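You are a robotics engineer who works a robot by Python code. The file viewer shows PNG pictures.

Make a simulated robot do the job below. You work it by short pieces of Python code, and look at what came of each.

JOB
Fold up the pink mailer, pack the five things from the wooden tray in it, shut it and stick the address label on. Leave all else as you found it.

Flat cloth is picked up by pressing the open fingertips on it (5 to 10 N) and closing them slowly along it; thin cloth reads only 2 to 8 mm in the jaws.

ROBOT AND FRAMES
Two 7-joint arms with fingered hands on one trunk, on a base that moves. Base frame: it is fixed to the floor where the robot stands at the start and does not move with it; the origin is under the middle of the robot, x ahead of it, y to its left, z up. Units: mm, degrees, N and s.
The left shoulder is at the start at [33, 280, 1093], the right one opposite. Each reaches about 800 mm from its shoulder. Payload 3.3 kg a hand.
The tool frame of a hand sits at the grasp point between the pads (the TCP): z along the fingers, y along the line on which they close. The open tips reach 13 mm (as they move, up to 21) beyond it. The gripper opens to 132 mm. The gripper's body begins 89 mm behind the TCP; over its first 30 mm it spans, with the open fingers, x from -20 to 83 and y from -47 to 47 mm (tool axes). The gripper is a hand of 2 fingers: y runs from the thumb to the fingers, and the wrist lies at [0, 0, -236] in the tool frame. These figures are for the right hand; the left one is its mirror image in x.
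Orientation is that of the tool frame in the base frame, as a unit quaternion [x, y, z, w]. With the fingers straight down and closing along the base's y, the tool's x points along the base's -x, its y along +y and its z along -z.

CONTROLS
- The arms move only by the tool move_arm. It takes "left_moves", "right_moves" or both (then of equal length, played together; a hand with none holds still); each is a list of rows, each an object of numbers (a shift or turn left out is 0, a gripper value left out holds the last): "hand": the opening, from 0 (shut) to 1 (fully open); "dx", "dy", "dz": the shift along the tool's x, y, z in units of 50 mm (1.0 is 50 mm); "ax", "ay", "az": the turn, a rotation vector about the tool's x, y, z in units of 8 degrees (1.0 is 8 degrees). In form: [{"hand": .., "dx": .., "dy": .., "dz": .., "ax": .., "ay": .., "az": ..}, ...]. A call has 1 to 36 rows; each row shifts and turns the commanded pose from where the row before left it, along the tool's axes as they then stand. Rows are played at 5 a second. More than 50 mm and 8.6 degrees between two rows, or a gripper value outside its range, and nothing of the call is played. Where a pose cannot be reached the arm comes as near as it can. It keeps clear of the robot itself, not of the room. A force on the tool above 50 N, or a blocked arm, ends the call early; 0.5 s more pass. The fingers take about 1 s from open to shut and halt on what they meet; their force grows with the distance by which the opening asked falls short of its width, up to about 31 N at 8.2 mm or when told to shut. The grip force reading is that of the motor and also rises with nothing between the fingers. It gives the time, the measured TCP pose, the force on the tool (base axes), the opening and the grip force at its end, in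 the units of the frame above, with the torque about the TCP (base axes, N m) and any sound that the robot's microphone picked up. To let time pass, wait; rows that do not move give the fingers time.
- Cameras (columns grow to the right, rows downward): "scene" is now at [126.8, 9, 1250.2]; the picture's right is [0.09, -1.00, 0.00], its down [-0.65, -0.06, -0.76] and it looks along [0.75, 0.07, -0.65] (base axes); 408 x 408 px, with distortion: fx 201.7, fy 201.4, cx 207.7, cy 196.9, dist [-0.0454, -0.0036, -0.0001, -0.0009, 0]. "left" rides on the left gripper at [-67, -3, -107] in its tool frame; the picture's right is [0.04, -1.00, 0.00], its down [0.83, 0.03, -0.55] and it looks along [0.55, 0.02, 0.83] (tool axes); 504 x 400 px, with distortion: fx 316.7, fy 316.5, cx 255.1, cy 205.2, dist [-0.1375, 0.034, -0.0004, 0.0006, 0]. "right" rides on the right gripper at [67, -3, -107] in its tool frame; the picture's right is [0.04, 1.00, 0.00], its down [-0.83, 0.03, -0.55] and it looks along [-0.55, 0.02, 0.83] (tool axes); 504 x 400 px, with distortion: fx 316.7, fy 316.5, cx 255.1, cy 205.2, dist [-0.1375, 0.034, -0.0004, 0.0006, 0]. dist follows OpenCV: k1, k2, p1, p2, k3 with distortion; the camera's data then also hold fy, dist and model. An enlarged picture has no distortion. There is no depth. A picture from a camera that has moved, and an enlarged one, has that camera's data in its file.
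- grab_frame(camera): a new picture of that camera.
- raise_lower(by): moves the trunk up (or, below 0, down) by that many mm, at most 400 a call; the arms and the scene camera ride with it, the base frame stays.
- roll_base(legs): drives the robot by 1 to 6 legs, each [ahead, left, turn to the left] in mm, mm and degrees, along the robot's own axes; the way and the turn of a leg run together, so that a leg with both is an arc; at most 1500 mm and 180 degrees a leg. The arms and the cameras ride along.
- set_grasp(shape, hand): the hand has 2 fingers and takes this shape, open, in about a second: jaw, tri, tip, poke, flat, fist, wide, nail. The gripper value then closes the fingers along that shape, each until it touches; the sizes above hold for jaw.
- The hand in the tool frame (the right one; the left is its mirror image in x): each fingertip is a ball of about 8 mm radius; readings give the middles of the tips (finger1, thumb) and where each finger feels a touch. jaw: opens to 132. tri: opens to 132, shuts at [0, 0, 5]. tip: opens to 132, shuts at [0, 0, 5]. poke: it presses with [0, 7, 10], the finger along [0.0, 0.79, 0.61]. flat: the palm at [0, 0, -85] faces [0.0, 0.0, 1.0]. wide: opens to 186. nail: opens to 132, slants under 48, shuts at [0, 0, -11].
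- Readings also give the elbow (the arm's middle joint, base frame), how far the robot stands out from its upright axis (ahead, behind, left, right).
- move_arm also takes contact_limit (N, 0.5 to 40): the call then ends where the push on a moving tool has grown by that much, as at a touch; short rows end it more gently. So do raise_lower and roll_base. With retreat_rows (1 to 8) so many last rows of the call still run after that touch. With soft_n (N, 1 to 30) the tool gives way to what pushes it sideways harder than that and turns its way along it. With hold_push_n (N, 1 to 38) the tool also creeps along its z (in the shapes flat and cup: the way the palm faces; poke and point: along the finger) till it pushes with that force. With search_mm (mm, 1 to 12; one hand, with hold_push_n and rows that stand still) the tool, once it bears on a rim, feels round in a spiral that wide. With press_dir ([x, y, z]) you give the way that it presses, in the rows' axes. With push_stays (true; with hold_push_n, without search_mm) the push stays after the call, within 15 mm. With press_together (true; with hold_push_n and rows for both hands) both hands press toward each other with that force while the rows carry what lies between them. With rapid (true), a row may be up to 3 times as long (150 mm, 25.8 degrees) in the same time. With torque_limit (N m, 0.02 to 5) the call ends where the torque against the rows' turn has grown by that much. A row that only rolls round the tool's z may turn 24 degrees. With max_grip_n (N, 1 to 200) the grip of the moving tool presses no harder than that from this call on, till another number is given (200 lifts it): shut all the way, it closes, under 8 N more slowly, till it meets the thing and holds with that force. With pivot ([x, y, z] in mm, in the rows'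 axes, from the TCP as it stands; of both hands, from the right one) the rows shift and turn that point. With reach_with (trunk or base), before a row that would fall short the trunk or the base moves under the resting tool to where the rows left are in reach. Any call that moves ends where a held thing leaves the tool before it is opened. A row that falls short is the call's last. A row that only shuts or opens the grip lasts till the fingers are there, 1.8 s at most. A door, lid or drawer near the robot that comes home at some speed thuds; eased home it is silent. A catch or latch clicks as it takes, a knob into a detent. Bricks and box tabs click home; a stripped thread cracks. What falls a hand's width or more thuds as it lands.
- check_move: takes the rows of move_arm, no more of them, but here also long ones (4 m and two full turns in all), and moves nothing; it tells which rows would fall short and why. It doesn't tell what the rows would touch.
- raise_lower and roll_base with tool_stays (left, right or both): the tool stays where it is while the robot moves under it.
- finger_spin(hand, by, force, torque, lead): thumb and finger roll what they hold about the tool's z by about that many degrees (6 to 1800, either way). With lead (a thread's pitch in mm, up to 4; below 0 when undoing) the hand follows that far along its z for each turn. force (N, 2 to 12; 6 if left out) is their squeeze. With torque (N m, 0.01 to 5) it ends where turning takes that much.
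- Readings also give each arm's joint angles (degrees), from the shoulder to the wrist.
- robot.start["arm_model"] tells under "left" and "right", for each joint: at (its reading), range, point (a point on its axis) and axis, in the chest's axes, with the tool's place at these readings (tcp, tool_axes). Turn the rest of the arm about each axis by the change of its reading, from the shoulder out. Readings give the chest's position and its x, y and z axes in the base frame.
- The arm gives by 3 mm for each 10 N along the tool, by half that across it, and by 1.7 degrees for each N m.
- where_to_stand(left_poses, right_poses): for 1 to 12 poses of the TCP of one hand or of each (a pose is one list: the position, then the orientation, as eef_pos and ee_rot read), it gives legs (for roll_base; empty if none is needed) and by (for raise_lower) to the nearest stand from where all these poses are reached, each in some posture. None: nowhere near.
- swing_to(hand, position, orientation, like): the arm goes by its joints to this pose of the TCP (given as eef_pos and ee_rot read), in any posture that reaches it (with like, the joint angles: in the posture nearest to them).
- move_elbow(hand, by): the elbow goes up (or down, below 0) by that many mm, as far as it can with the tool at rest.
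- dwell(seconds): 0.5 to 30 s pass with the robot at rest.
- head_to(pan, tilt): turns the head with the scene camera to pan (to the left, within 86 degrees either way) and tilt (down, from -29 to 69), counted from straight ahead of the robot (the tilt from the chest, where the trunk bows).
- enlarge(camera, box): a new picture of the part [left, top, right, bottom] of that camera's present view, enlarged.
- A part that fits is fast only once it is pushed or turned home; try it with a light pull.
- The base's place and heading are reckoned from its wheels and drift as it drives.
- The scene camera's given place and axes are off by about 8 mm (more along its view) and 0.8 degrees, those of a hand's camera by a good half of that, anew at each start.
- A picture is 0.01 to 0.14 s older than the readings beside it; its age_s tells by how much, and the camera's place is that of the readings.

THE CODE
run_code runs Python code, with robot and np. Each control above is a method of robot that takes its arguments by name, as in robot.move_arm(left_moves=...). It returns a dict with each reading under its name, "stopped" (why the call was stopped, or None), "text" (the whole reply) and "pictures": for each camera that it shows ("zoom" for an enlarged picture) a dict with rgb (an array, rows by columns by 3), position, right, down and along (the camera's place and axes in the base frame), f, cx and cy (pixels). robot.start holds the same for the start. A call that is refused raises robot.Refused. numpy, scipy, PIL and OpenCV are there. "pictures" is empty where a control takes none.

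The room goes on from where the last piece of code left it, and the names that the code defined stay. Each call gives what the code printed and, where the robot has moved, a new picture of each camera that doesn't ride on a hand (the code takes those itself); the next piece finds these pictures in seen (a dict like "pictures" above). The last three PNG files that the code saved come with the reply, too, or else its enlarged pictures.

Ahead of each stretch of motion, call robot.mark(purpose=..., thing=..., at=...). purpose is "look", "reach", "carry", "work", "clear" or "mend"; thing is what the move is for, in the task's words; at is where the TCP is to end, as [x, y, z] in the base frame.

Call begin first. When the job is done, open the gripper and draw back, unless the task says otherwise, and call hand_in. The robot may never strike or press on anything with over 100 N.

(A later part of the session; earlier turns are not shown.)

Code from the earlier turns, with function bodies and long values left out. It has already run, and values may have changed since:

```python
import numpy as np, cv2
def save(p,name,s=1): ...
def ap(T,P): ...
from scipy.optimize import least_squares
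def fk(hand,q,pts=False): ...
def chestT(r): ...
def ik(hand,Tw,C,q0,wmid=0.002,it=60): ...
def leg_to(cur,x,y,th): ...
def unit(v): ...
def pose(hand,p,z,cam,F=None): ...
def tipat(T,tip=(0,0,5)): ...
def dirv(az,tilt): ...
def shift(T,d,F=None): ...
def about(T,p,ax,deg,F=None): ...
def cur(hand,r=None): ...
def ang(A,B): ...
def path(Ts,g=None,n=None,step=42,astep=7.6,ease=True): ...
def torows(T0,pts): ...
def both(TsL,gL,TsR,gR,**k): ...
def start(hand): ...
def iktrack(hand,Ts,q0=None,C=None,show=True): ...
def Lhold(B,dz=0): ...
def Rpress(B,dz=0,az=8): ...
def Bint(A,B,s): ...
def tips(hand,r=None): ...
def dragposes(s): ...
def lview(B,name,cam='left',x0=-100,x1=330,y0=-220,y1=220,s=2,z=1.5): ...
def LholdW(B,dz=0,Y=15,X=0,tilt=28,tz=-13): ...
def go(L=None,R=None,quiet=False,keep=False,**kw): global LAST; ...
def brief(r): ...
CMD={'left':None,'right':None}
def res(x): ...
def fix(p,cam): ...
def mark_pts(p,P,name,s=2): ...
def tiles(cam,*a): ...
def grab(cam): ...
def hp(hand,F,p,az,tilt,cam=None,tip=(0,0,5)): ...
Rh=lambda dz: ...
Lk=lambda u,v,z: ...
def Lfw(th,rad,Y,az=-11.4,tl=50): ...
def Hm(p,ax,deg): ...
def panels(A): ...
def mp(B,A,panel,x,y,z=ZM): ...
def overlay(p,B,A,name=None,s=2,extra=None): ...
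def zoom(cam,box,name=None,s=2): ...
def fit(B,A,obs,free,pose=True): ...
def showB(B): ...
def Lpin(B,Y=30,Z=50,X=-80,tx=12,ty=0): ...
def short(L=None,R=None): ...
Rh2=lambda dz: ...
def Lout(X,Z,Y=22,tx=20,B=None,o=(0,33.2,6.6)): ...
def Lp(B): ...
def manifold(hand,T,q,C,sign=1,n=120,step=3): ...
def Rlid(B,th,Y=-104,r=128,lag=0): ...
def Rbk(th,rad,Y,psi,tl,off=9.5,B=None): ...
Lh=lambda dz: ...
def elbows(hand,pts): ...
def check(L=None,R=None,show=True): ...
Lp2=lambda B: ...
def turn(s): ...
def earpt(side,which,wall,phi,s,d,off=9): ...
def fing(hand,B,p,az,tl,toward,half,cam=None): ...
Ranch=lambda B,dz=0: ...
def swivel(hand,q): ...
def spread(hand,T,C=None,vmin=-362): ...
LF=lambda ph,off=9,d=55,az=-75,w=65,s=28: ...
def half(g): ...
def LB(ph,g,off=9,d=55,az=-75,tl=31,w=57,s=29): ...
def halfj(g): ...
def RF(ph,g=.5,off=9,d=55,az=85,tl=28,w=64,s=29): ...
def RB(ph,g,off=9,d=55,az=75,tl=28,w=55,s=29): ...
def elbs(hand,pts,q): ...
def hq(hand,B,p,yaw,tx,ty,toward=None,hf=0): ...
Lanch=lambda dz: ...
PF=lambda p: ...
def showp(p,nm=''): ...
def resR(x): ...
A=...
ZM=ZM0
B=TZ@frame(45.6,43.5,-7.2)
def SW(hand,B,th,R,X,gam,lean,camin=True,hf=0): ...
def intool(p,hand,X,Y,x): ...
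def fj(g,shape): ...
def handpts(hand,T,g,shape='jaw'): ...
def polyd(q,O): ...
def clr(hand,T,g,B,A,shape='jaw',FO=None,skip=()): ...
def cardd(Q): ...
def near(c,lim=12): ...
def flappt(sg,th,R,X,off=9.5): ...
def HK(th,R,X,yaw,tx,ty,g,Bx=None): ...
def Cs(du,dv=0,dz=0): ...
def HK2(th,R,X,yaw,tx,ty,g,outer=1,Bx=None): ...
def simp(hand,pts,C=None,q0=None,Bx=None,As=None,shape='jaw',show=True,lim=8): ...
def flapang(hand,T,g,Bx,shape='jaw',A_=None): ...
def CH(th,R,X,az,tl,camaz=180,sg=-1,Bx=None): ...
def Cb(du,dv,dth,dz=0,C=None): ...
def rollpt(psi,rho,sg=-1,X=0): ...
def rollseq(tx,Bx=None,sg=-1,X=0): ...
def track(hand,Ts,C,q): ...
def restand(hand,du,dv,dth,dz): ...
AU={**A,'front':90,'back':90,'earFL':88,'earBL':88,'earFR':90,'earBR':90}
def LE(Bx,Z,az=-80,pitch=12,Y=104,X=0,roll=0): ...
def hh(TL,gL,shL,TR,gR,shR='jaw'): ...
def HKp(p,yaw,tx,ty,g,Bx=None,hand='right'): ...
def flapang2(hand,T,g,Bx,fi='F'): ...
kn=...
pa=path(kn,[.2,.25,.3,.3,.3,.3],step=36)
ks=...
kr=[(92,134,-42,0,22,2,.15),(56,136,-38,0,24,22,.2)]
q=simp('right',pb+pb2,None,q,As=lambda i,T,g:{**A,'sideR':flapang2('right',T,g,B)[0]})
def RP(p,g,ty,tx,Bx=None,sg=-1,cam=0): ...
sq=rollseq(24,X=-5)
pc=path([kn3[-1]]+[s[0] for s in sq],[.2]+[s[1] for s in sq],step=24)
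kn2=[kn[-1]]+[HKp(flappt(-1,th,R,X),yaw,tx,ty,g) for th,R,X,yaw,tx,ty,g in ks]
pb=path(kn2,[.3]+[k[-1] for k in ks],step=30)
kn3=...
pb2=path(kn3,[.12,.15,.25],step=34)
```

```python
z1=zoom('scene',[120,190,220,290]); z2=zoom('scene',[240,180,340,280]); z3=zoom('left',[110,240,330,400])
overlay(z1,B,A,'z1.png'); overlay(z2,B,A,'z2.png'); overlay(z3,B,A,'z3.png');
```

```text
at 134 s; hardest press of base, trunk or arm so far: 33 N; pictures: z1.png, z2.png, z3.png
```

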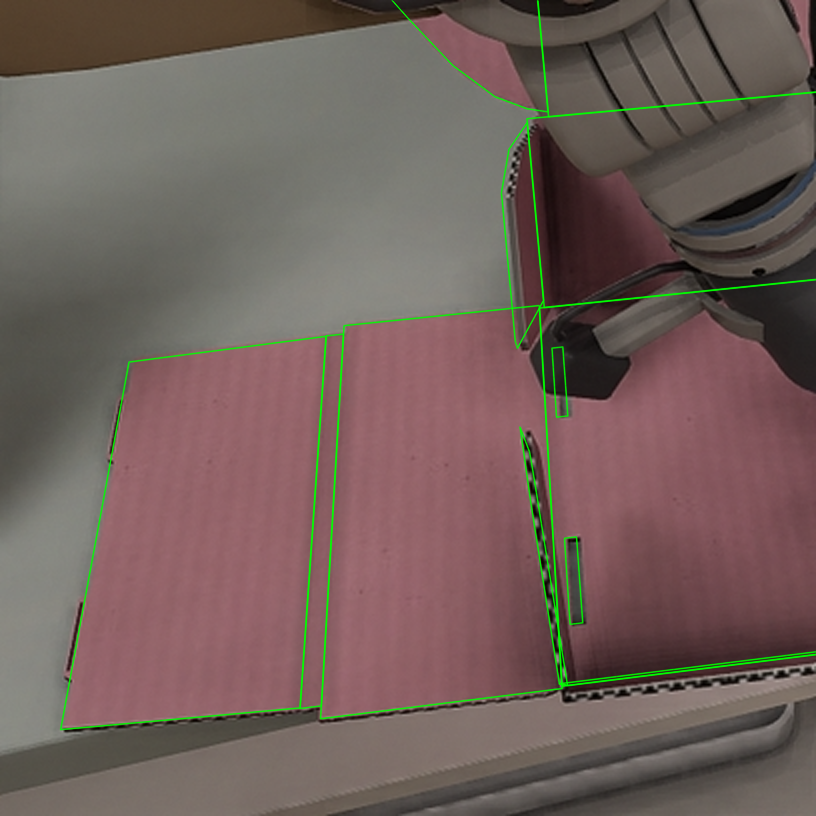

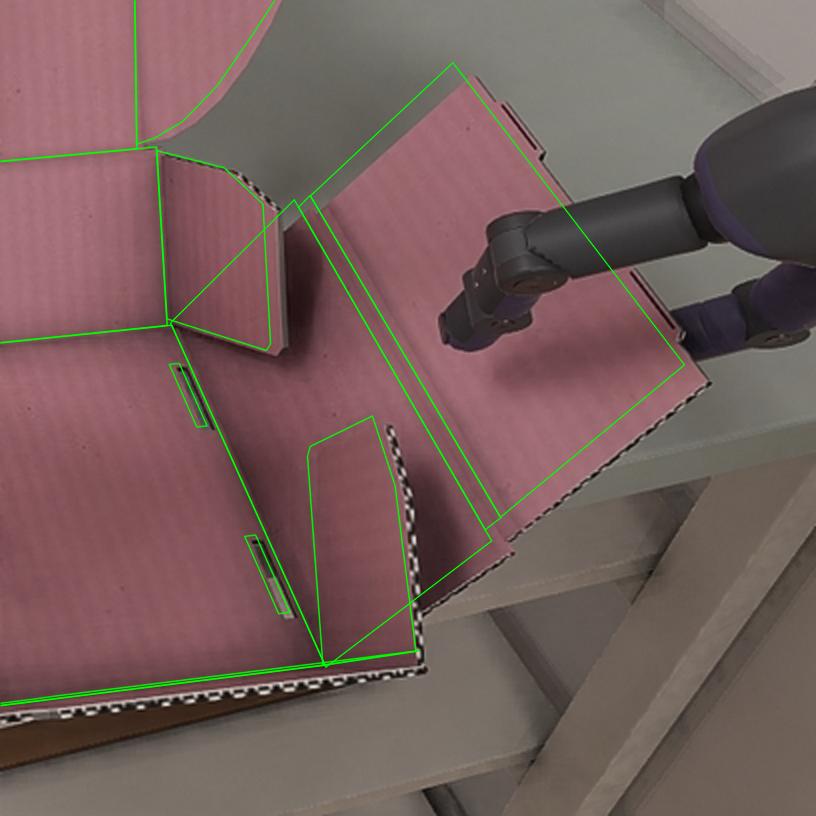

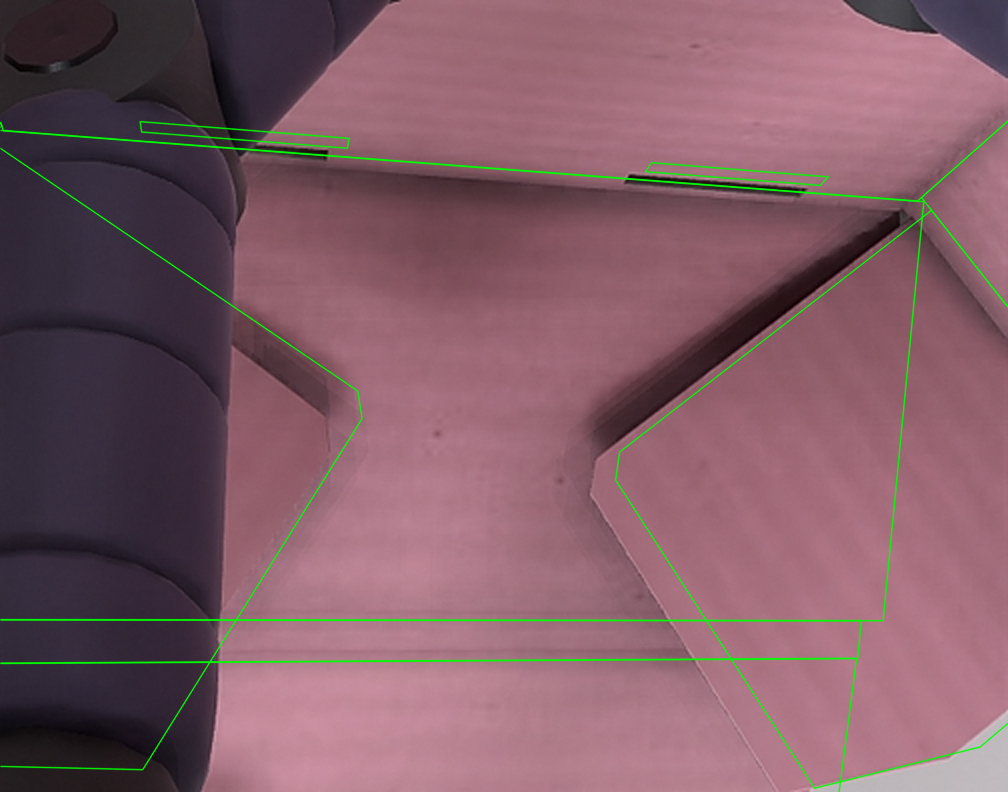

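```python
obs=[(z1,129,362,'inL',73.8,283.2),(z1,63,729,'inL',-73.8,283.2),(z1,345,326,'sideL',81,201.8),(z1,320,720,'sideL',-81,201.8),(z1,573,538,'base',-25.9,119.2),(z1,577,626,'base',-58.8,119.2),
(z1,565,696,'front',-156.4,123.3),(z1,536,122,'back',155.4,123.3),(z1,527,432,'earFL',-139.2,197.8),(z1,511,195,'earBL',138.7,197.8),(z1,524,348,'earBL',83,195),
(z2,180,366,'base',58.8,-119.2),(z2,209,430,'base',25.9,-119.2),(z2,256,538,'base',-25.9,-119.2),(z2,290,618,'base',-58.8,-119.2),(z2,470,75,'inR',73.8,-283.2),(z2,708,382,'inR',-73.8,-283.2),(z2,513,552,'sideR',-81,-201.8),
(z2,422,668,'front',-156.4,-123.3),(z2,158,152,'back',155.4,-123.3),(z2,390,427,'earFR',-139.2,-197.8),(z2,281,210,'earBR',138.7,-197.8),
(z3,627,180,'base',25.9,-119.2),(z3,804,193,'base',58.8,-119.2),(z3,329,156,'base',-25.9,-119.2),(z3,594,476,'earBR',84,-196.3),(z3,328,432,'earFR',-84.5,-196.3)]
B,A=fit(B,A,obs,['front','back','earFL','earBL','earFR','earBR','sideR'])
for i,z in enumerate((z1,z2,z3)): overlay(z,B,A,f'z{i+1}.png')
```

```text
res mm [1.5  0.15 1.2  0.8  0.63 0.67 0.99 1.85 0.81 0.46 0.46 0.79 0.75 1.12 0.42 1.5  0.79 2.17 1.31 2.1  0.24 1.11 2.07 1.85 1.93 1.37 1.73]
box at u,v [43.49 42.43] angle -7.5
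{'front': np.float64(59.9), 'back': np.float64(54.1), 'earFL': np.float64(86.0), 'earBL': np.float64(84.1), 'earFR': np.float64(78.3), 'earBR': np.float64(76.3), 'sideR': np.float64(56.3)}
at 134 s; hardest press of base, trunk or arm so far: 33 N; pictures: z1.png, z2.png, z3.png
```

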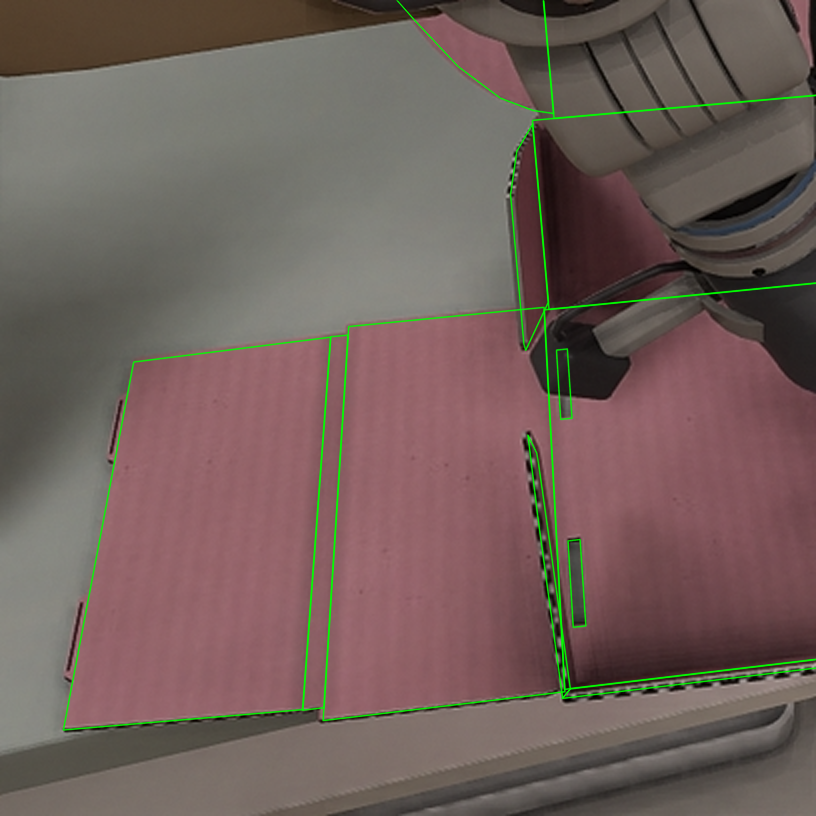

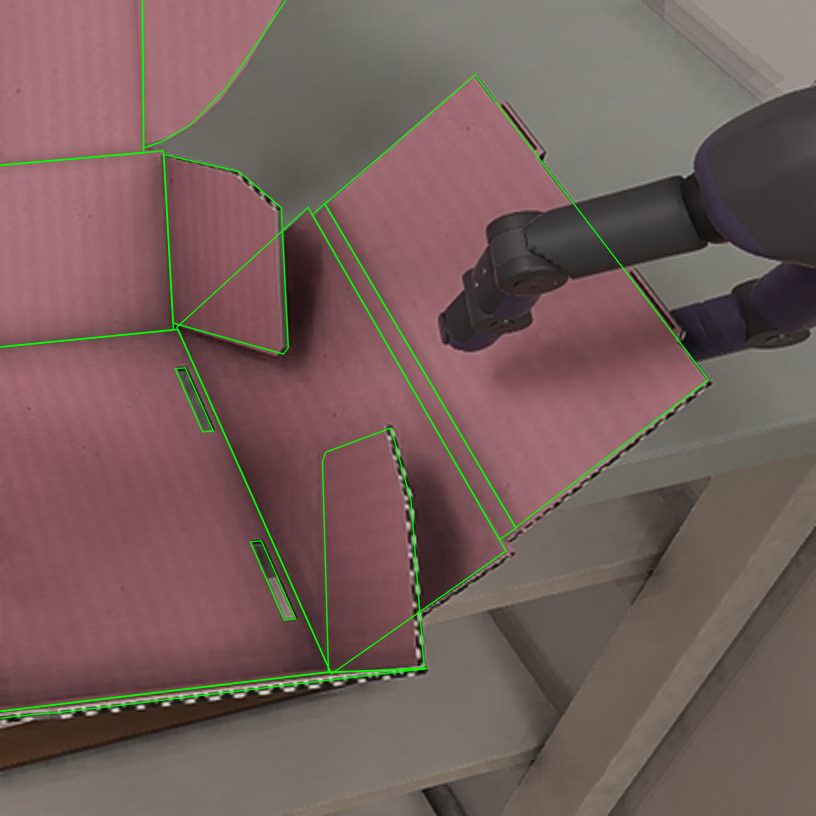

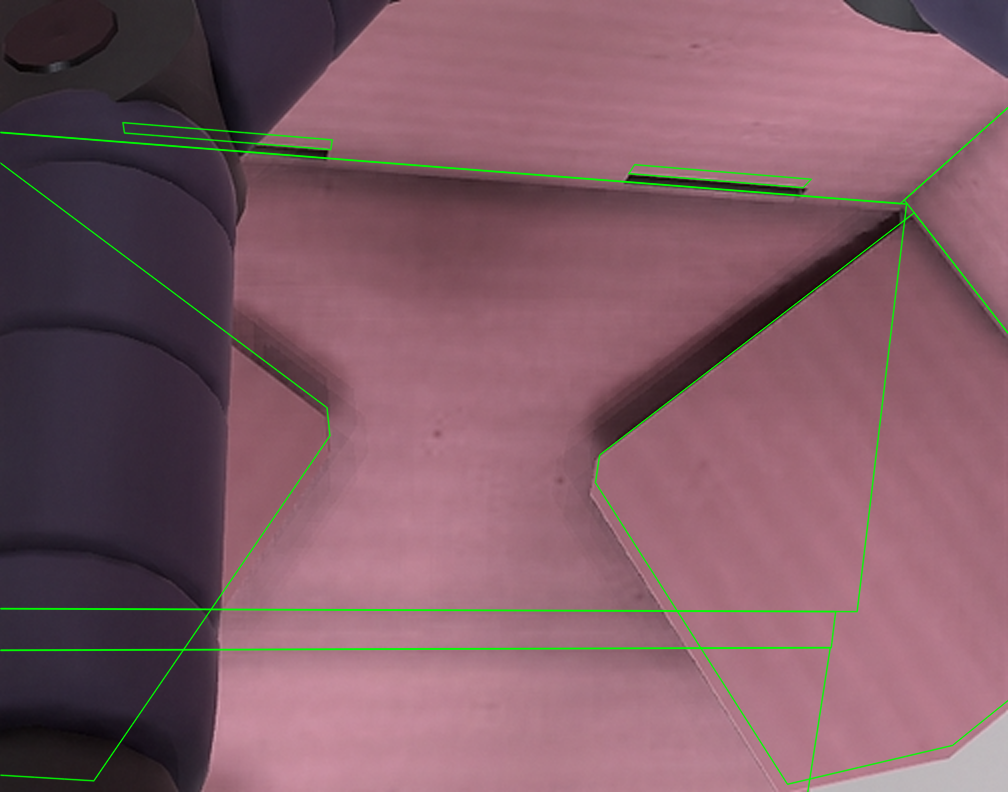

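```python
CMD['left']=shift(cur('left'),[0,0,-6.0]); CMD['right']=None
TsL=[start('left'),shift(LE(B,50,-73,64,6),[0,0,0]),LE(B,98,-77,46,45),LE(B,120,-80,22,88),LE(B,109,-81,13,98,X=3)]
gL=[.035,.05,.35,.7,.8]
TsR=[start('right'),RP(flappt(-1,64,174,-25,0),.15,22,24)[0],RP(flappt(-1,55,178,-12,0),.03,21,24)[0],RP([-5,-231,124],0,20,24)[0]]
gR=[.25,.15,.03,0]
a,b=both(TsL,gL,TsR,gR,step=30)
simp('left',a,shape='wide',lim=16); simp('right',b,lim=14); print(check(a,b))
```

```text
0 [-1  1 28] [  95    1 -101   69  -57    2    9] e 0.0 elb [-20 357 341] earFL:10(cam) base:13(Ftip) table:15(Ftip) armcard 237
1 [-1  8 55] [ 97   6 -99  76 -57   1  11] e 0.0 elb [-12 380 352]  armcard 231
2 [-1 21 77] [ 97  16 -96  87 -52  -2   9] e 0.0 elb [  0 427 350]  armcard 212
3 [-1 39 95] [ 95  25 -94  96 -47  -4   6] e 0.0 elb [  5 476 342]  armcard 199
4 [ -1  55 106] [ 91  33 -92 102 -40  -4   1] e 0.0 elb [  2 518 327]  armcard 182
5 [ -1  69 114] [ 87  41 -91 106 -32  -3  -5] e 0.0 elb [ -7 554 310]  armcard 164
6 [ -2  82 120] [ 82  46 -90 108 -23   0 -12] e 0.0 elb [-19 583 293]  armcard 144
7 [ -1  93 122] [ 76  50 -90 107 -14   6 -18] e 0.0 elb [-31 603 276]  armcard 118
8 [  1 100 115] [ 71  51 -90 104  -7  11 -23] e 0.0 elb [-40 611 259]  armcard 95
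9 [  2 103 110] [ 68  51 -90 102  -3  15 -25] e 0.0 elb [-44 612 249] earBL:15(Tdist) armcard 83
0 [ -35 -196  127] [ 116   45 -113   99  -49   14 -128] e 0.0 elb [-340 -299  412] inR:3(Ftip)
1 [ -34 -201  140] [ 118   45 -113   98  -50   16 -129] e 0.0 elb [-343 -298  418] inR:-0(Ftip)
2 [ -32 -208  148] [ 119   45 -113   96  -51   17 -129] e 0.0 elb [-345 -298  422] inR:3(Ftip)
3 [ -29 -215  153] [ 119   45 -114   95  -51   19 -131] e 0.0 elb [-346 -298  424] inR:11(Ftip)
4 [ -26 -222  155] [ 120   45 -114   93  -52   20 -132] e 0.0 elb [-346 -298  424] 
5 [ -20 -232  152] [ 119   45 -115   90  -51   21 -134] e 0.0 elb [-343 -297  424] inR:12(Ttip)
6 [ -14 -239  147] [ 119   44 -115   88  -51   21 -136] e 0.0 elb [-339 -295  422] inR:11(Ttip)
7 [ -10 -240  140] [ 118   43 -116   87  -50   21 -136] e 0.0 elb [-336 -294  419] inR:8(Ttip)
8 [  -8 -241  131] [ 116   43 -116   87  -49   20 -136] e 0.0 elb [-332 -293  415] inR:8(Tdist)
9 [  -7 -241  125] [ 116   43 -116   86  -49   19 -137] e 0.0 elb [-331 -293  412] inR:7(Tdist)
OK
  R elbow min v -299.0 end [-331. -293.  412.] [ 116.   43. -116.   86.  -49.   19. -137.]
  L elbow end [-44. 612. 249.] [ 68.  51. -90. 102.  -3.  15. -25.]
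True
at 134 s; hardest press of base, trunk or arm so far: 33 N; pictures: scene
```

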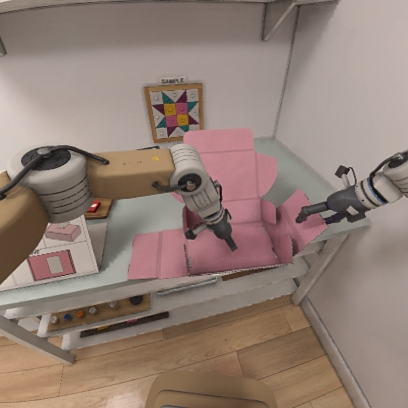

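```python
TsR=[start('right'),RP(flappt(-1,64,174,-28,0),.26,22,24)[0],RP(flappt(-1,56,180,-14,0),.08,21,24)[0],RP([-5,-231,124],0,20,24)[0]]
gR=[.25,.26,.08,0]
a,b=both(TsL,gL,TsR,gR,step=30)
print(min(min(v[0] for v in clr('right',T,g,B,A).values()) for T,g in b[1:]))
if check(a,b):
    robot.mark(purpose='reach',thing='left ears (to hold front and back walls upright) and the outside of the right side wall',at=[float(v) for v in a[-1][0][:3,3]])
    r=go(a,b); print(r['left_fingertips'])
    ps=zoom('scene',[60,110,350,330]); pl=grab('left'); pr=grab('right')
    overlay(ps,B,A,'s.png'); overlay(pl,B,A,'l.png'); overlay(pr,B,A,'r.png')
```

```text
6.459456176072704
OK
  R elbow min v -301.0 end [-331. -293.  412.] [ 116.   43. -116.   86.  -49.   19. -137.]
  L elbow end [-44. 612. 249.] [ 68.  51. -90. 102.  -3.  15. -25.]
   left off target [-0.03 -1.57 -2.02] 0.4
   right off target [0.1  1.29 0.57] 0.4
t 136.6 stopped: None
  L pos [484.3 134.2 869.1] uvz [ 59.38 142.5  869.1 ] F [ 0.3 -0.6  0.2] w 133.9 gf 0.1 q [ 67  51 -89 103  -4  14 -25] elb [ -43  615 1012]
  R pos [ 389.3 -193.   887. ] uvz [   4.96 -193.84  887.  ] F [-0.4 -1.   0.9] w 0.0 gf 5.3 q [ 117   44 -117   89  -48   19 -135] elb [-333 -293 1180]
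   hardest press of base, trunk or arm so far: 33 N
[[0.1, 81.0, 0.9], [-0.1, -80.2, 0.6]]
at 137 s; hardest press of base, trunk or arm so far: 33 N; pictures: scene, s.png, l.png, r.png
```

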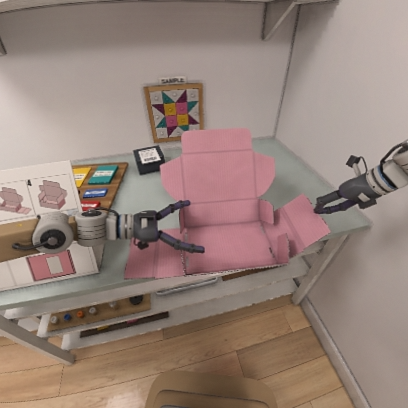

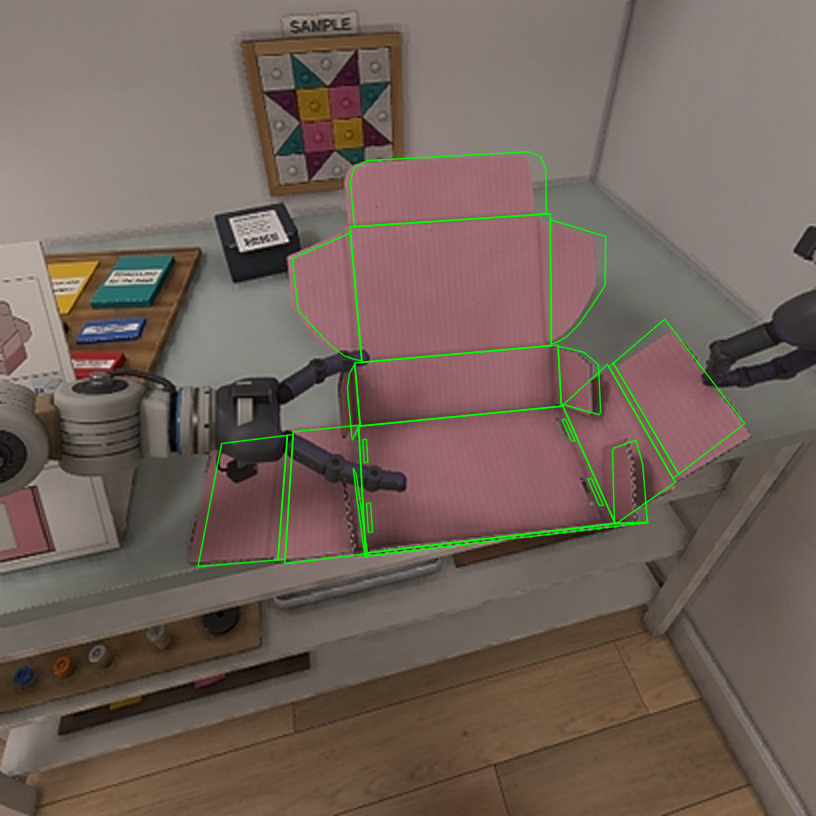

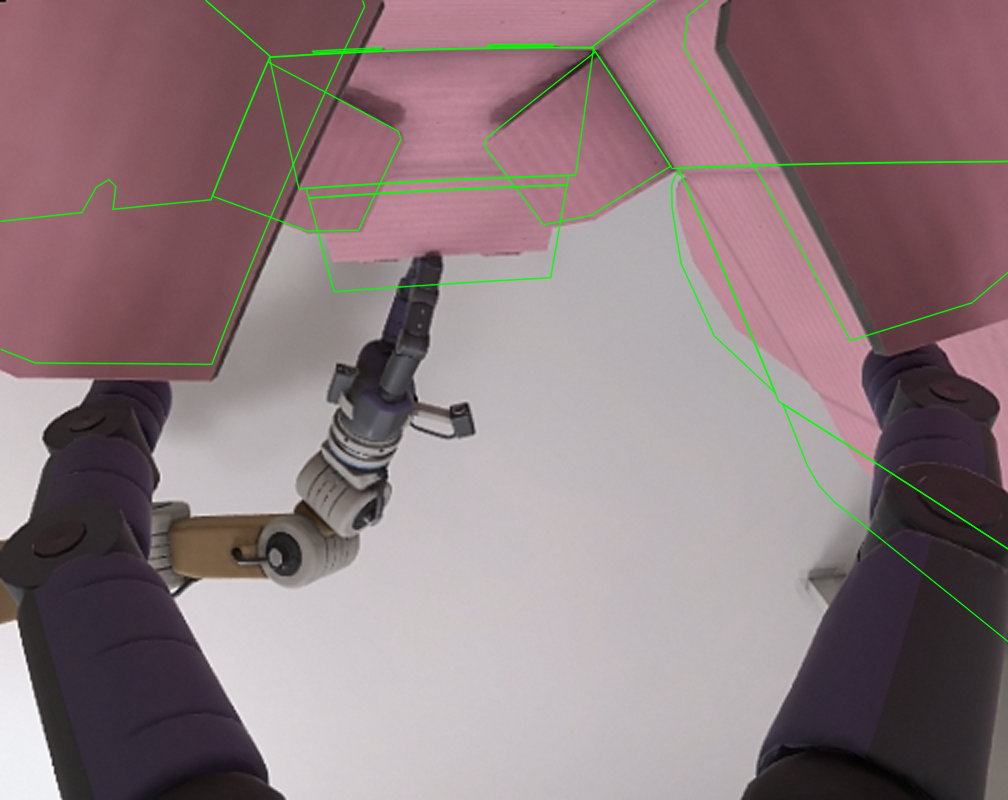

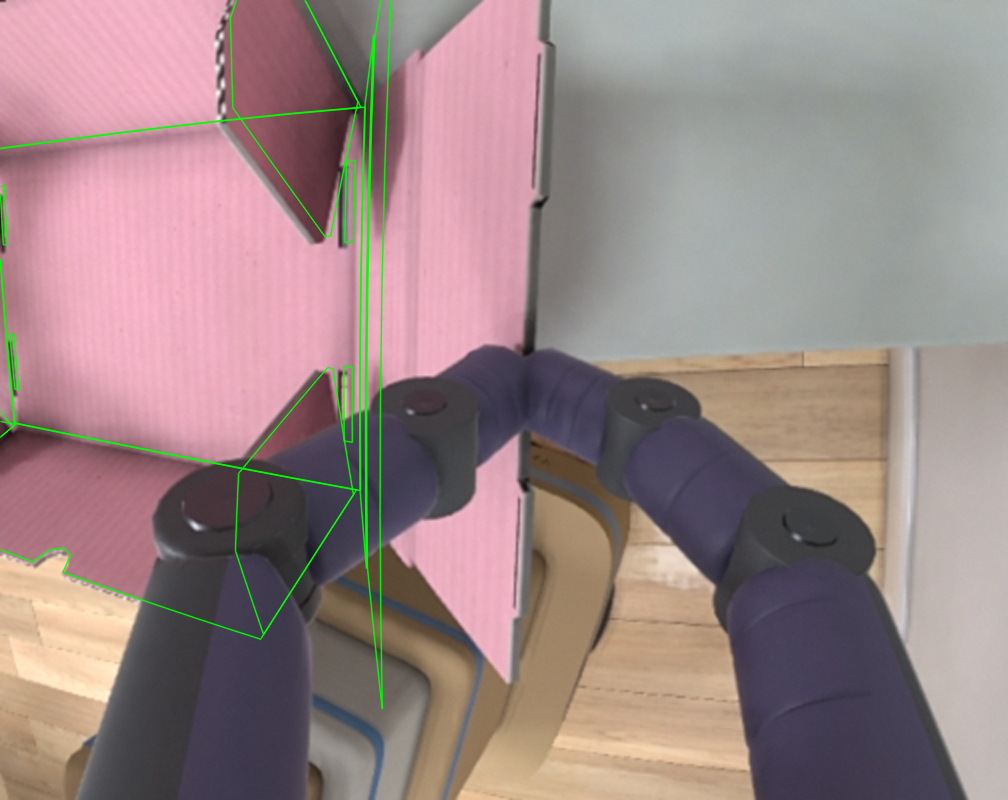

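```python
z1=zoom('scene',[115,185,215,285]); z2=zoom('scene',[240,180,340,280])
overlay(z1,B,A,'z1.png'); overlay(z2,B,A,'z2.png'); save(pl,'l.png',2)
```

```text
at 137 s; hardest press of base, trunk or arm so far: 33 N; pictures: z1.png, z2.png, l.png
```

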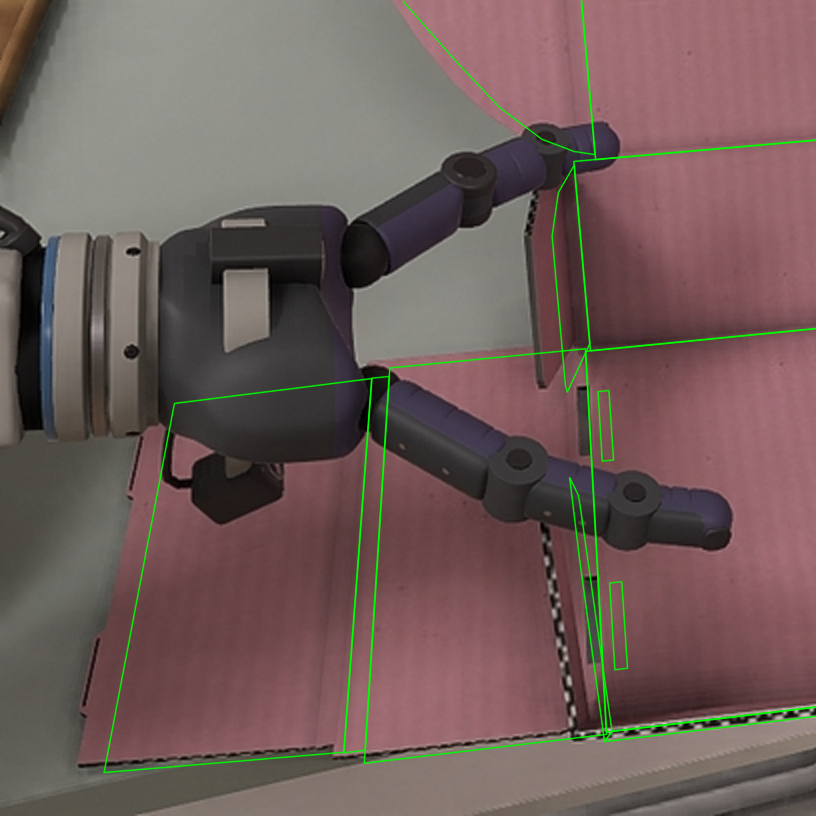

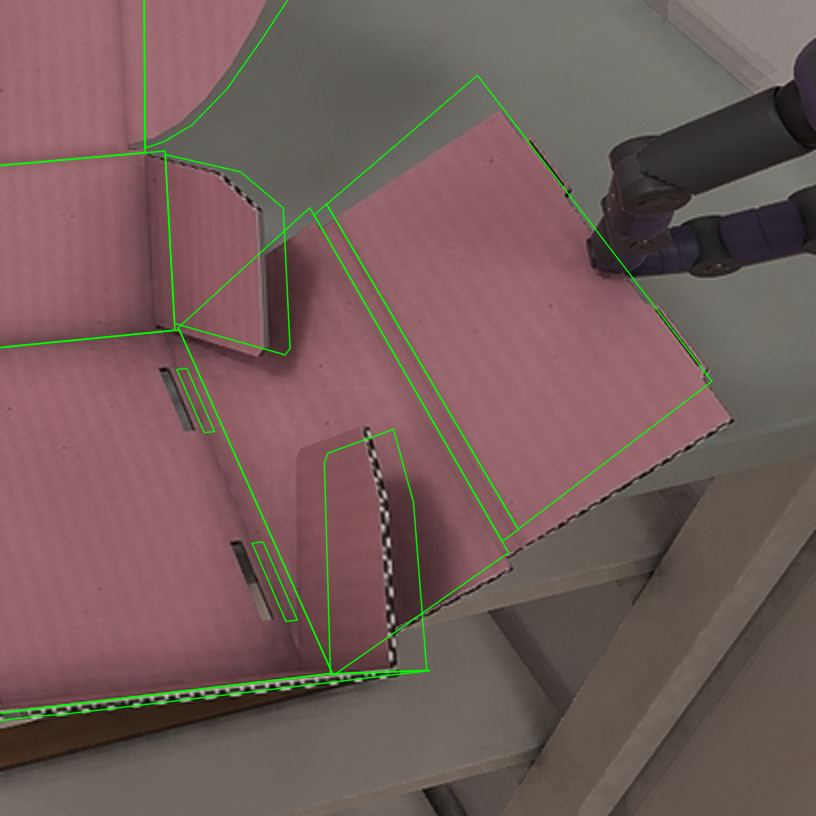

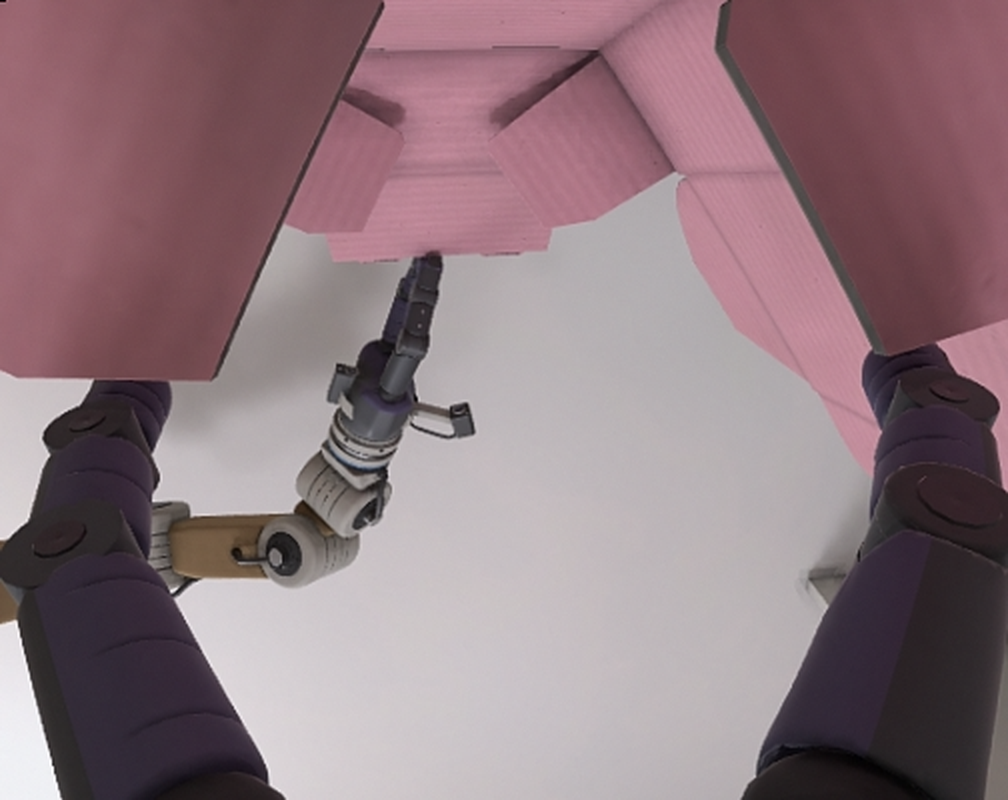

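```python
obs=[(z1,79,766,'inL',-73.8,283.2),(z1,334,757,'sideL',-81,201.8),(z1,590,576,'base',-25.9,119.2),(z1,595,664,'base',-58.8,119.2),(z1,583,387,'base',58.8,119.2),(z1,585,456,'base',25.9,119.2),
(z1,573,738,'front',-156.4,123.3),(z1,527,234,'earBL',138.7,197.8),(z1,541,387,'earBL',83,195),
(z2,165,368,'base',58.8,-119.2),(z2,191,431,'base',25.9,-119.2),(z2,236,541,'base',-25.9,-119.2),(z2,269,620,'base',-58.8,-119.2),(z2,501,111,'inR',73.8,-283.2),(z2,732,421,'inR',-73.8,-283.2),(z2,512,568,'sideR',-81,-201.8),
(z2,394,667,'front',-156.4,-123.3),(z2,147,154,'back',155.4,-123.3),(z2,367,429,'earFR',-139.2,-197.8),(z2,260,209,'earBR',138.7,-197.8),
(pl,214,379,'earFL',-139.2,197.8),(pl,879,353,'earBL',138.7,197.8),(pl,721,48,'earBL',85.7,197.8),(pl,331,262,'inR',-73.8,-283.2),(pl,548,250,'inR',73.8,-283.2),(pl,675,172,'back',155.4,-123.3),(pl,600,50,'base',79.7,-123.3)]
B,A=fit(B,A,obs,['front','back','earFL','earBL','earFR','earBR','sideR','sp1R'])
print('joints',[intool(pl,'left',X,Y,-11)[1:].round(1) for X,Y in [(85,423),(60,538),(950,392),(958,503)]],[intool(z1,'left',X,Y,11)[1:].round(1) for X,Y in [(634,492),(519,459),(545,139),(470,168)]])
print('right tips',ap(np.linalg.inv(B),tips('right')),'left tips',ap(np.linalg.inv(B),tips('left')))
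overlay(z1,B,A,'z1.png'); overlay(pl,B,A,'l.png'); overlay(pr,B,A,'r.png');
```

```text
res mm [0.61 0.98 0.89 0.18 0.2  0.5  0.97 0.78 1.25 0.92 0.84 0.7  0.63 0.62 1.63 0.78 1.62 1.34 0.02 0.61 0.06 1.68 1.95 1.4  1.97 1.97 3.38]
box at u,v [46.16 50.16] angle -8.0
{'front': np.float64(60.2), 'back': np.float64(54.6), 'earFL': np.float64(85.6), 'earBL': np.float64(84.0), 'earFR': np.float64(78.3), 'earBR': np.float64(77.3), 'sideR': np.float64(43.3), 'sp1R': np.float64(5.0)}
joints [array([ 76.1, -20.3]), array([ 62.9, -49.1]), array([-75.6, -19.6]), array([-60.2, -47.3])] [array([ 79.2, -23.1]), array([ 64.8, -52.5]), array([-70.5, -21.4]), array([-56.2, -48.9])]
right tips [[  -5.39 -249.34  122.42]
 [  -5.56 -240.48  125.26]] left tips [[-79.53  79.61 108.13]
 [ 79.6  105.38 107.73]]
at 137 s; hardest press of base, trunk or arm so far: 33 N; pictures: z1.png, l.png, r.png
```

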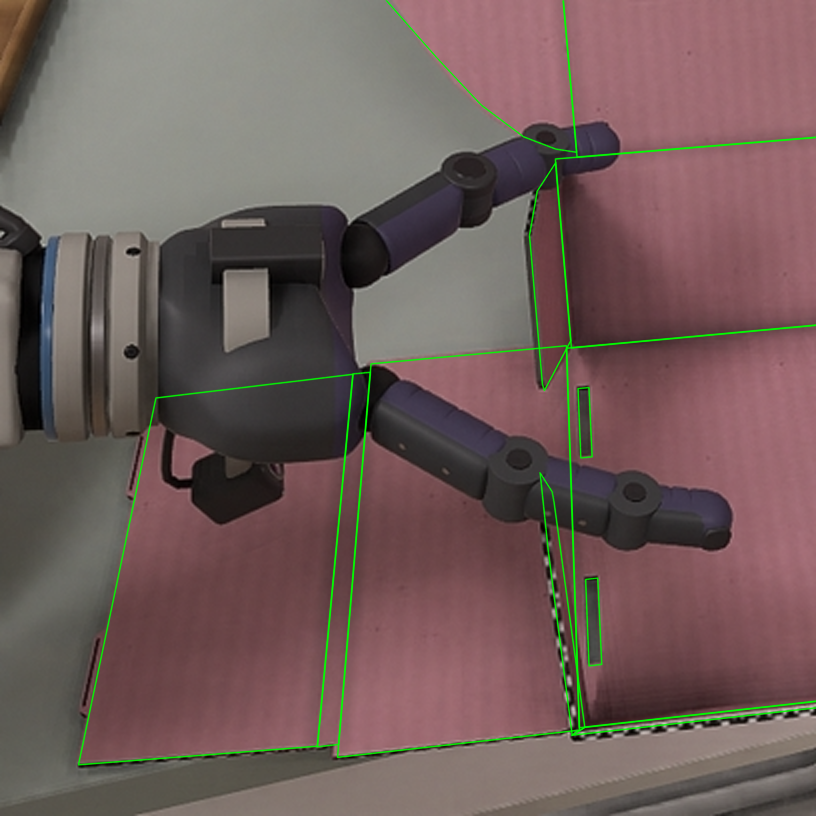

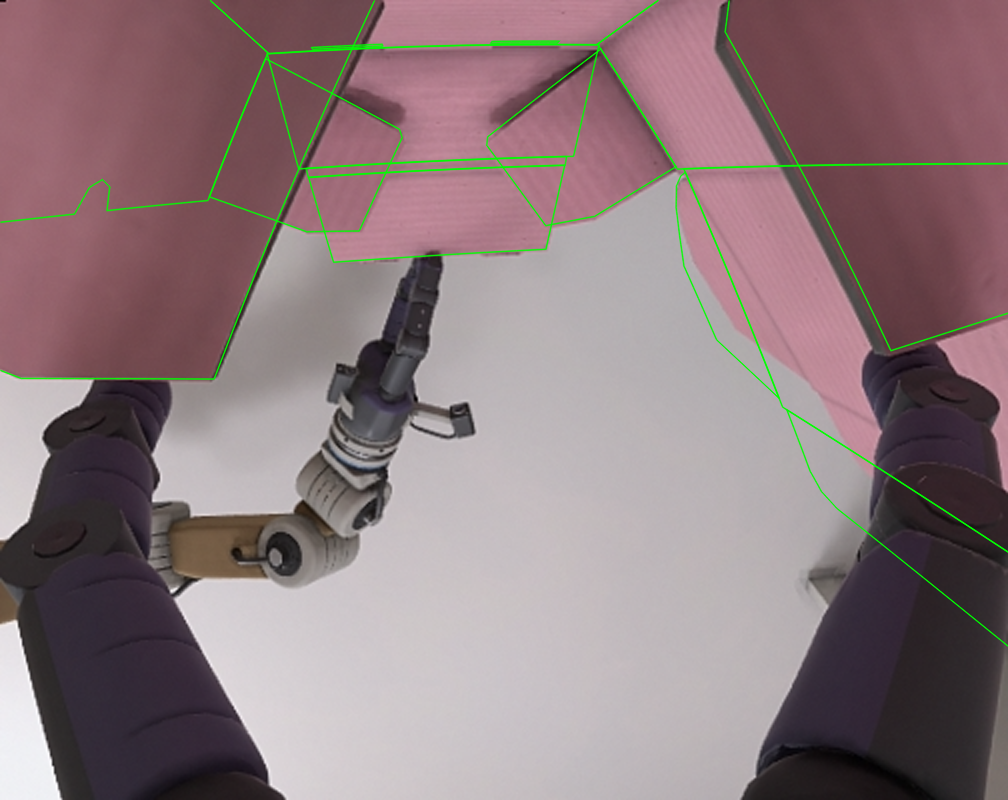

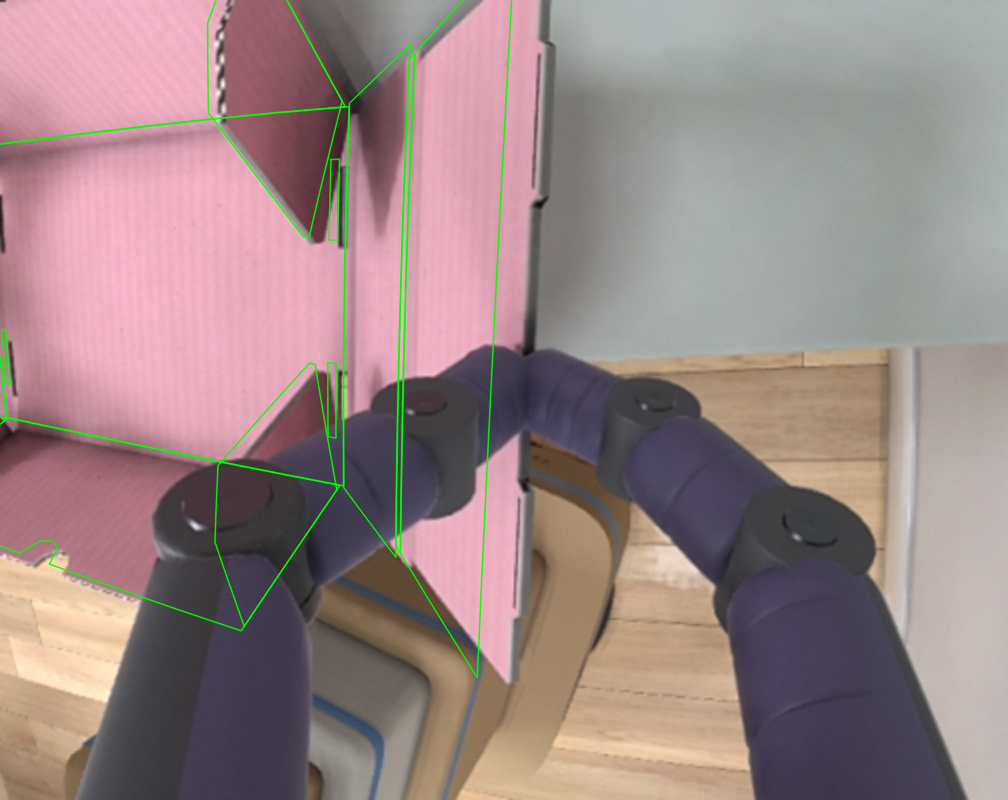

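```python
_fj0=fj
def fj(g,shape):
    if shape=='jaw': return _fj0(g,shape)
    G=[0,.37,.8,1]; f=lambda v:np.interp(g,G,v)
    return np.array([[29,-89.5],[f([40,50,61.5,66]),f([-39,-44,-49.5,-53])],[f([23,47,75.5,88]),f([-11,-15,-21,-28])],[max(8.5,f([8.5,42,80.6,100])),f([5,7,.7,-10])]])
def earcontact(T,g,Bx,Ax):
    F,_=panels(Ax); J=fj(g,'wide'); out={}
    for s in (1,-1):
        P=ap(T,np.c_[np.zeros(4),s*J[:,0],J[:,1]]); fr=ap(np.linalg.inv(Bx),P[3])[0]<0; k='earFL' if fr else 'earBL'
        Q=ap(np.linalg.inv(Bx@F[k]),P); z=Q[:,2]-ZM; o=np.argsort(z)
        x,y,zz=[np.interp(0,z[o],v[o]) for v in (Q[:,0],Q[:,1],J[:,1])]
        s_=(-80.2-x) if fr else (x-79.7); d=y-123.3
        out['F' if fr else 'B']=(d,s_-np.interp(d,[0,50,74.5],[74.2,70.7,59])-9.3,zz-J[3,1])
    return out
def solveLE(wf,wb,az,Y,d0=44,pitch=13,x0=(0,90,0,.6)):
    Ax={**A,'front':wf,'back':wb}
    def res(x):
        c=earcontact(LE(B,x[1],az,pitch,Y,x[0],x[2]),x[3],B,Ax); return [c['F'][0]-d0,c['B'][0]-d0,c['F'][1]*3,c['B'][1]*3]
    s=least_squares(res,x0,x_scale=[10,10,5,.1]); x=s.x; T=LE(B,x[1],az,pitch,Y,x[0],x[2]); c=earcontact(T,x[3],B,Ax)
    print((wf,wb),x.round(2),{k:np.round(v,1) for k,v in c.items()},near(clr('left',T,x[3],B,Ax,'wide'),25)); return T,float(x[3])
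A.update(sideR=46,sp1R=0)
sol=[solveLE(*k) for k in ((59,54,-81,99),(63,63,-80,100),(72,72,-79,101),(81,81,-78,103),(90,90,-78,104))]
```

```text
(59, 54) [-1.25 83.79  1.47  1.09] {'F': array([ 40.3,   0.3, -26.1]), 'B': array([39.9,  0.3,  0. ])} earFL:-2(Fmid) earBL:-0(Tdist) front:16(Ftip) card:17(wrist) inL:20(cam) table:22(cam) spL:23(cam)
(63, 63) [-0.93 86.06  2.15  0.84] {'F': array([ 44. ,  -0. , -33.6]), 'B': array([44. , -0. , -8.5])} earFL:-2(Fmid) earBL:-1(Tdist) card:20(wrist) inL:22(cam) front:24(Ftip) table:24(cam)
(72, 72) [ 2.92 84.75  2.36  0.62] {'F': array([ 44. ,   0. , -36.6]), 'B': array([ 44. ,  -0. , -14.3])} earFL:-2(Fmid) earBL:-1(Tdist) card:20(wrist) inL:21(cam) table:23(cam) spL:24(cam)
(81, 81) [ 5.99 81.45  2.56  0.39] {'F': array([ 44. ,   0. , -36.8]), 'B': array([ 44.,   0., -18.])} earFL:-2(Fmid) earBL:-1(Tdist) inL:17(cam) card:19(wrist) table:20(cam) spL:22(cam)
(90, 90) [ 7.53 75.81  2.51  0.15] {'F': array([ 44. ,  -0. , -32.5]), 'B': array([ 44. ,  -0. , -19.1])} earBL:-2(Tmid) earFL:-2(Fmid) inL:12(cam) card:14(wrist) table:14(cam) spL:17(cam) sideL:21(cam)
at 137 s; hardest press of base, trunk or arm so far: 33 N; pictures: none, as the robot has not moved
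```

```python
def matpts(T,g,tf=.35,tn=.5):
    J=fj(g,'wide'); far=J[2]*(1-tf)+J[3]*tf; nr=J[1]*(1-tn)+J[2]*tn
    s=np.sign(T[:3,1]@B[:3,0]); return ap(T,[0,s*far[0],far[1]]),ap(T,[0,-s*nr[0],nr[1]])
def solveNS(wf,wb,pf,pb_,d0=45,up=0,pitch=13,x0=(0,100,85,-80,2,.6)):
    Ax={**A,'front':wf,'back':wb,'earFL':pf,'earBL':pb_}; F,_=panels(Ax); s0=74.2-.07*d0+9.3
    Pf=ap(B@F['earFL'],[-80.2-s0,123.3+d0+.6,ZM])+[0,0,up]; Pb=ap(B@F['earBL'],[79.7+s0,123.3+d0+.6,ZM])+[0,0,up]
    mk=lambda x:LE(B,x[2],x[3],pitch,x[1],x[0],x[4])
    def res(x):
        f,n=matpts(mk(x),x[5]); return np.r_[f-Pb,n-Pf]
    s=least_squares(res,x0,x_scale=[10,10,10,5,5,.1],bounds=([-99,0,0,-120,-30,0],[99,200,200,-50,30,1])); x=s.x; T=mk(x)
    print((wf,wb),x.round(2),'res',np.abs(s.fun).max().round(1),near(clr('left',T,x[5],B,Ax,'wide'),22)); return T,float(x[5])
sol=[solveNS(60.2,54.6,85.6,84,up=6)]+[solveNS(60.2+29.8*s,54.6+35.4*s,85.6+3*s,84+4*s) for s in (0,.2,.4,.6,.8,1.0)]
```

```text
(60.2, 54.6) [  1.02  91.72  90.68 -83.08   1.28   1.  ] res 0.0 earBL:3(Tmid) earFL:3(Fmid) card:15(wrist) front:21(Ftip)
(60.2, 54.6) [  1.02  91.72  84.68 -83.08   1.28   1.  ] res 0.0 earBL:-2(Tmid) earFL:-2(Fmid) card:12(wrist) front:17(Ftip) inL:21(cam) spL:21(cam)
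(66.16, 61.68) [  3.4   97.54  86.12 -80.96   2.1    0.81] res 0.0 earFL:-2(Fmid) earBL:-1(Tdist) card:15(wrist)
(72.12, 68.76) [  5.26 100.02  85.61 -79.32   2.73   0.64] res 0.0 earFL:-2(Fmid) earBL:-1(Tdist) card:18(wrist) inL:22(cam)
(78.08, 75.84) [  7.11 102.36  83.9  -77.25   3.35   0.46] res 0.0 earFL:-2(Fmid) earBL:-1(Tdist) inL:20(cam) card:22(wrist)
(84.04, 82.92) [  8.99 104.47  80.95 -74.76   3.87   0.3 ] res 0.0 earFL:-2(Fmid) earBL:-1(Tdist) inL:17(cam) table:20(cam) spL:22(cam)
(90.0, 90.0) [ 10.95 106.34  76.79 -71.74   4.15   0.14] res 0.0 earFL:-2(Fmid) earBL:-1(Tdist) inL:13(cam) table:15(cam) spL:18(cam)
at 137 s; hardest press of base, trunk or arm so far: 33 N; pictures: none, as the robot has not moved
```

```python
sol=[solveNS(60.2,54.6,85.6,84,46.5,up=7)]+[solveNS(60.2+29.8*s,54.6+35.4*s,85.6+3*s,84+4*s,46.5-1.5*s) for s in (0,.2,.4,.6,.8,1.0)]
a1=path([start('left'),sol[0][0],sol[1][0]],[.8,sol[0][1],sol[1][1]],n=4,ease=False)
a2=path([s[0] for s in sol[1:]],[s[1] for s in sol[1:]],n=12)
a=a1+a2
TsR=[start('right'),RP([-5,-254,130],0,21,24)[0],RP([-5,-260,114],.1,23,24)[0],RP([-5,-253,101],.2,24,24)[0]]
b=path(TsR,[0,0,.1,.2],n=6); b+= [(b[-1][0],None)]*(len(a)-len(b))
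simp('right',b[:6],lim=25); print([round(g,2) for _,g in a])
if check(a,b):
    robot.mark(purpose='work',thing='stand front and back walls upright by pressing the left ears down',at=[float(v) for v in a[-1][0][:3,3]])
    r=go(a,b,keep=True); print(r['left_fingertips'])
    A.update(front=88,back=88,earFL=88,earBL=88)
    ps=zoom('scene',[90,100,350,320]); pl=grab('left'); pr=grab('right')
    overlay(ps,B,A,'s.png'); overlay(pl,B,A,'l.png'); overlay(pr,B,A,'r.png')
```

```text
(60.2, 54.6) [  1.48  92.64  92.56 -82.83   1.38   0.97] res 0.0 earBL:4(Tmid) earFL:5(Fmid) card:16(wrist)
(60.2, 54.6) [  1.48  92.64  85.56 -82.83   1.38   0.97] res 0.0 earBL:-2(Tmid) earFL:-2(Fmid) card:13(wrist) front:19(Ftip) inL:21(cam)
(66.16, 61.68) [  3.75  98.19  86.69 -80.72   2.19   0.79] res 0.0 earFL:-2(Fmid) earBL:-1(Tdist) card:16(wrist)
(72.12, 68.76) [  5.5  100.32  85.91 -79.16   2.8    0.62] res 0.0 earFL:-2(Fmid) earBL:-1(Tdist) card:18(wrist) inL:22(cam)
(78.08, 75.84) [  7.28 102.56  84.03 -77.09   3.41   0.45] res 0.0 earFL:-2(Fmid) earBL:-1(Tdist) inL:20(cam)
(84.04, 82.92) [  9.08 104.55  80.98 -74.68   3.89   0.29] res 0.0 earFL:-2(Fmid) earBL:-1(Tdist) inL:17(cam) table:20(cam) spL:22(cam)
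(90.0, 90.0) [ 10.95 106.34  76.79 -71.74   4.15   0.14] res 0.0 earFL:-2(Fmid) earBL:-1(Tdist) inL:13(cam) table:15(cam) spL:18(cam)
0 [  -7 -254  130] [ 117   43 -117   87  -49   21 -137] e 0.0 elb [-333 -295  415] inR:7(Ttip)
1 [  -7 -265  131] [ 117   44 -118   85  -48   22 -138] e 0.0 elb [-336 -297  414] inR:15(Ttip)
2 [  -7 -273  122] [ 116   45 -118   83  -47   24 -140] e 0.0 elb [-338 -300  408] inR:16(Ttip)
3 [  -7 -276  110] [ 114   45 -119   82  -46   24 -141] e 0.0 elb [-337 -302  400] inR:15(Tdist)
4 [  -7 -275  101] [ 112   46 -119   82  -44   24 -141] e 0.0 elb [-337 -303  395] inR:11(Tdist)
5 [  -7 -275   96] [ 112   46 -119   82  -44   24 -141] e 0.0 elb [-336 -303  392] inR:9(Tdist)
[0.85, 0.91, 0.96, 0.97, 0.93, 0.85, 0.78, 0.7, 0.62, 0.54, 0.46, 0.38, 0.31, 0.23, 0.17, 0.14]
OK
  R elbow min v -303.0 end [-336. -303.  392.] [ 112.   46. -119.   82.  -44.   24. -141.]
  L elbow end [-55. 622. 229.] [ 61.  53. -90. 105.   5.   6. -32.]
   left off target [0.73 0.86 3.49] 0.4
   right off target [-1.72  0.78 -1.25] 0.1
t 141.3 stopped: None
  L pos [498.4 149.8 842.4] uvz [ 71.47 159.7  842.4 ] F [ 3.4 -0.3 11.3] w 19.3 gf 2.5 q [ 61  53 -89 106   4   5 -32] elb [-58 626 991]
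  R pos [ 380.7 -218.6  856.2] uvz [  -0.46 -220.3   856.2 ] F [ 0.  -0.6  0.2] w 26.2 gf 0.0 q [ 112   47 -118   83  -44   23 -141] elb [-342 -302 1155]
   left_touch: [[-7.7, 38.5, -32.7], [-7.4, -30.0, -12.7]] | hardest press of base, trunk or arm so far: 33 N
[[0.0, 5.4, 0.9], [0.2, -17.7, 2.1]]
at 142 s; hardest press of base, trunk or arm so far: 33 N; pictures: scene, s.png, l.png, r.png
```

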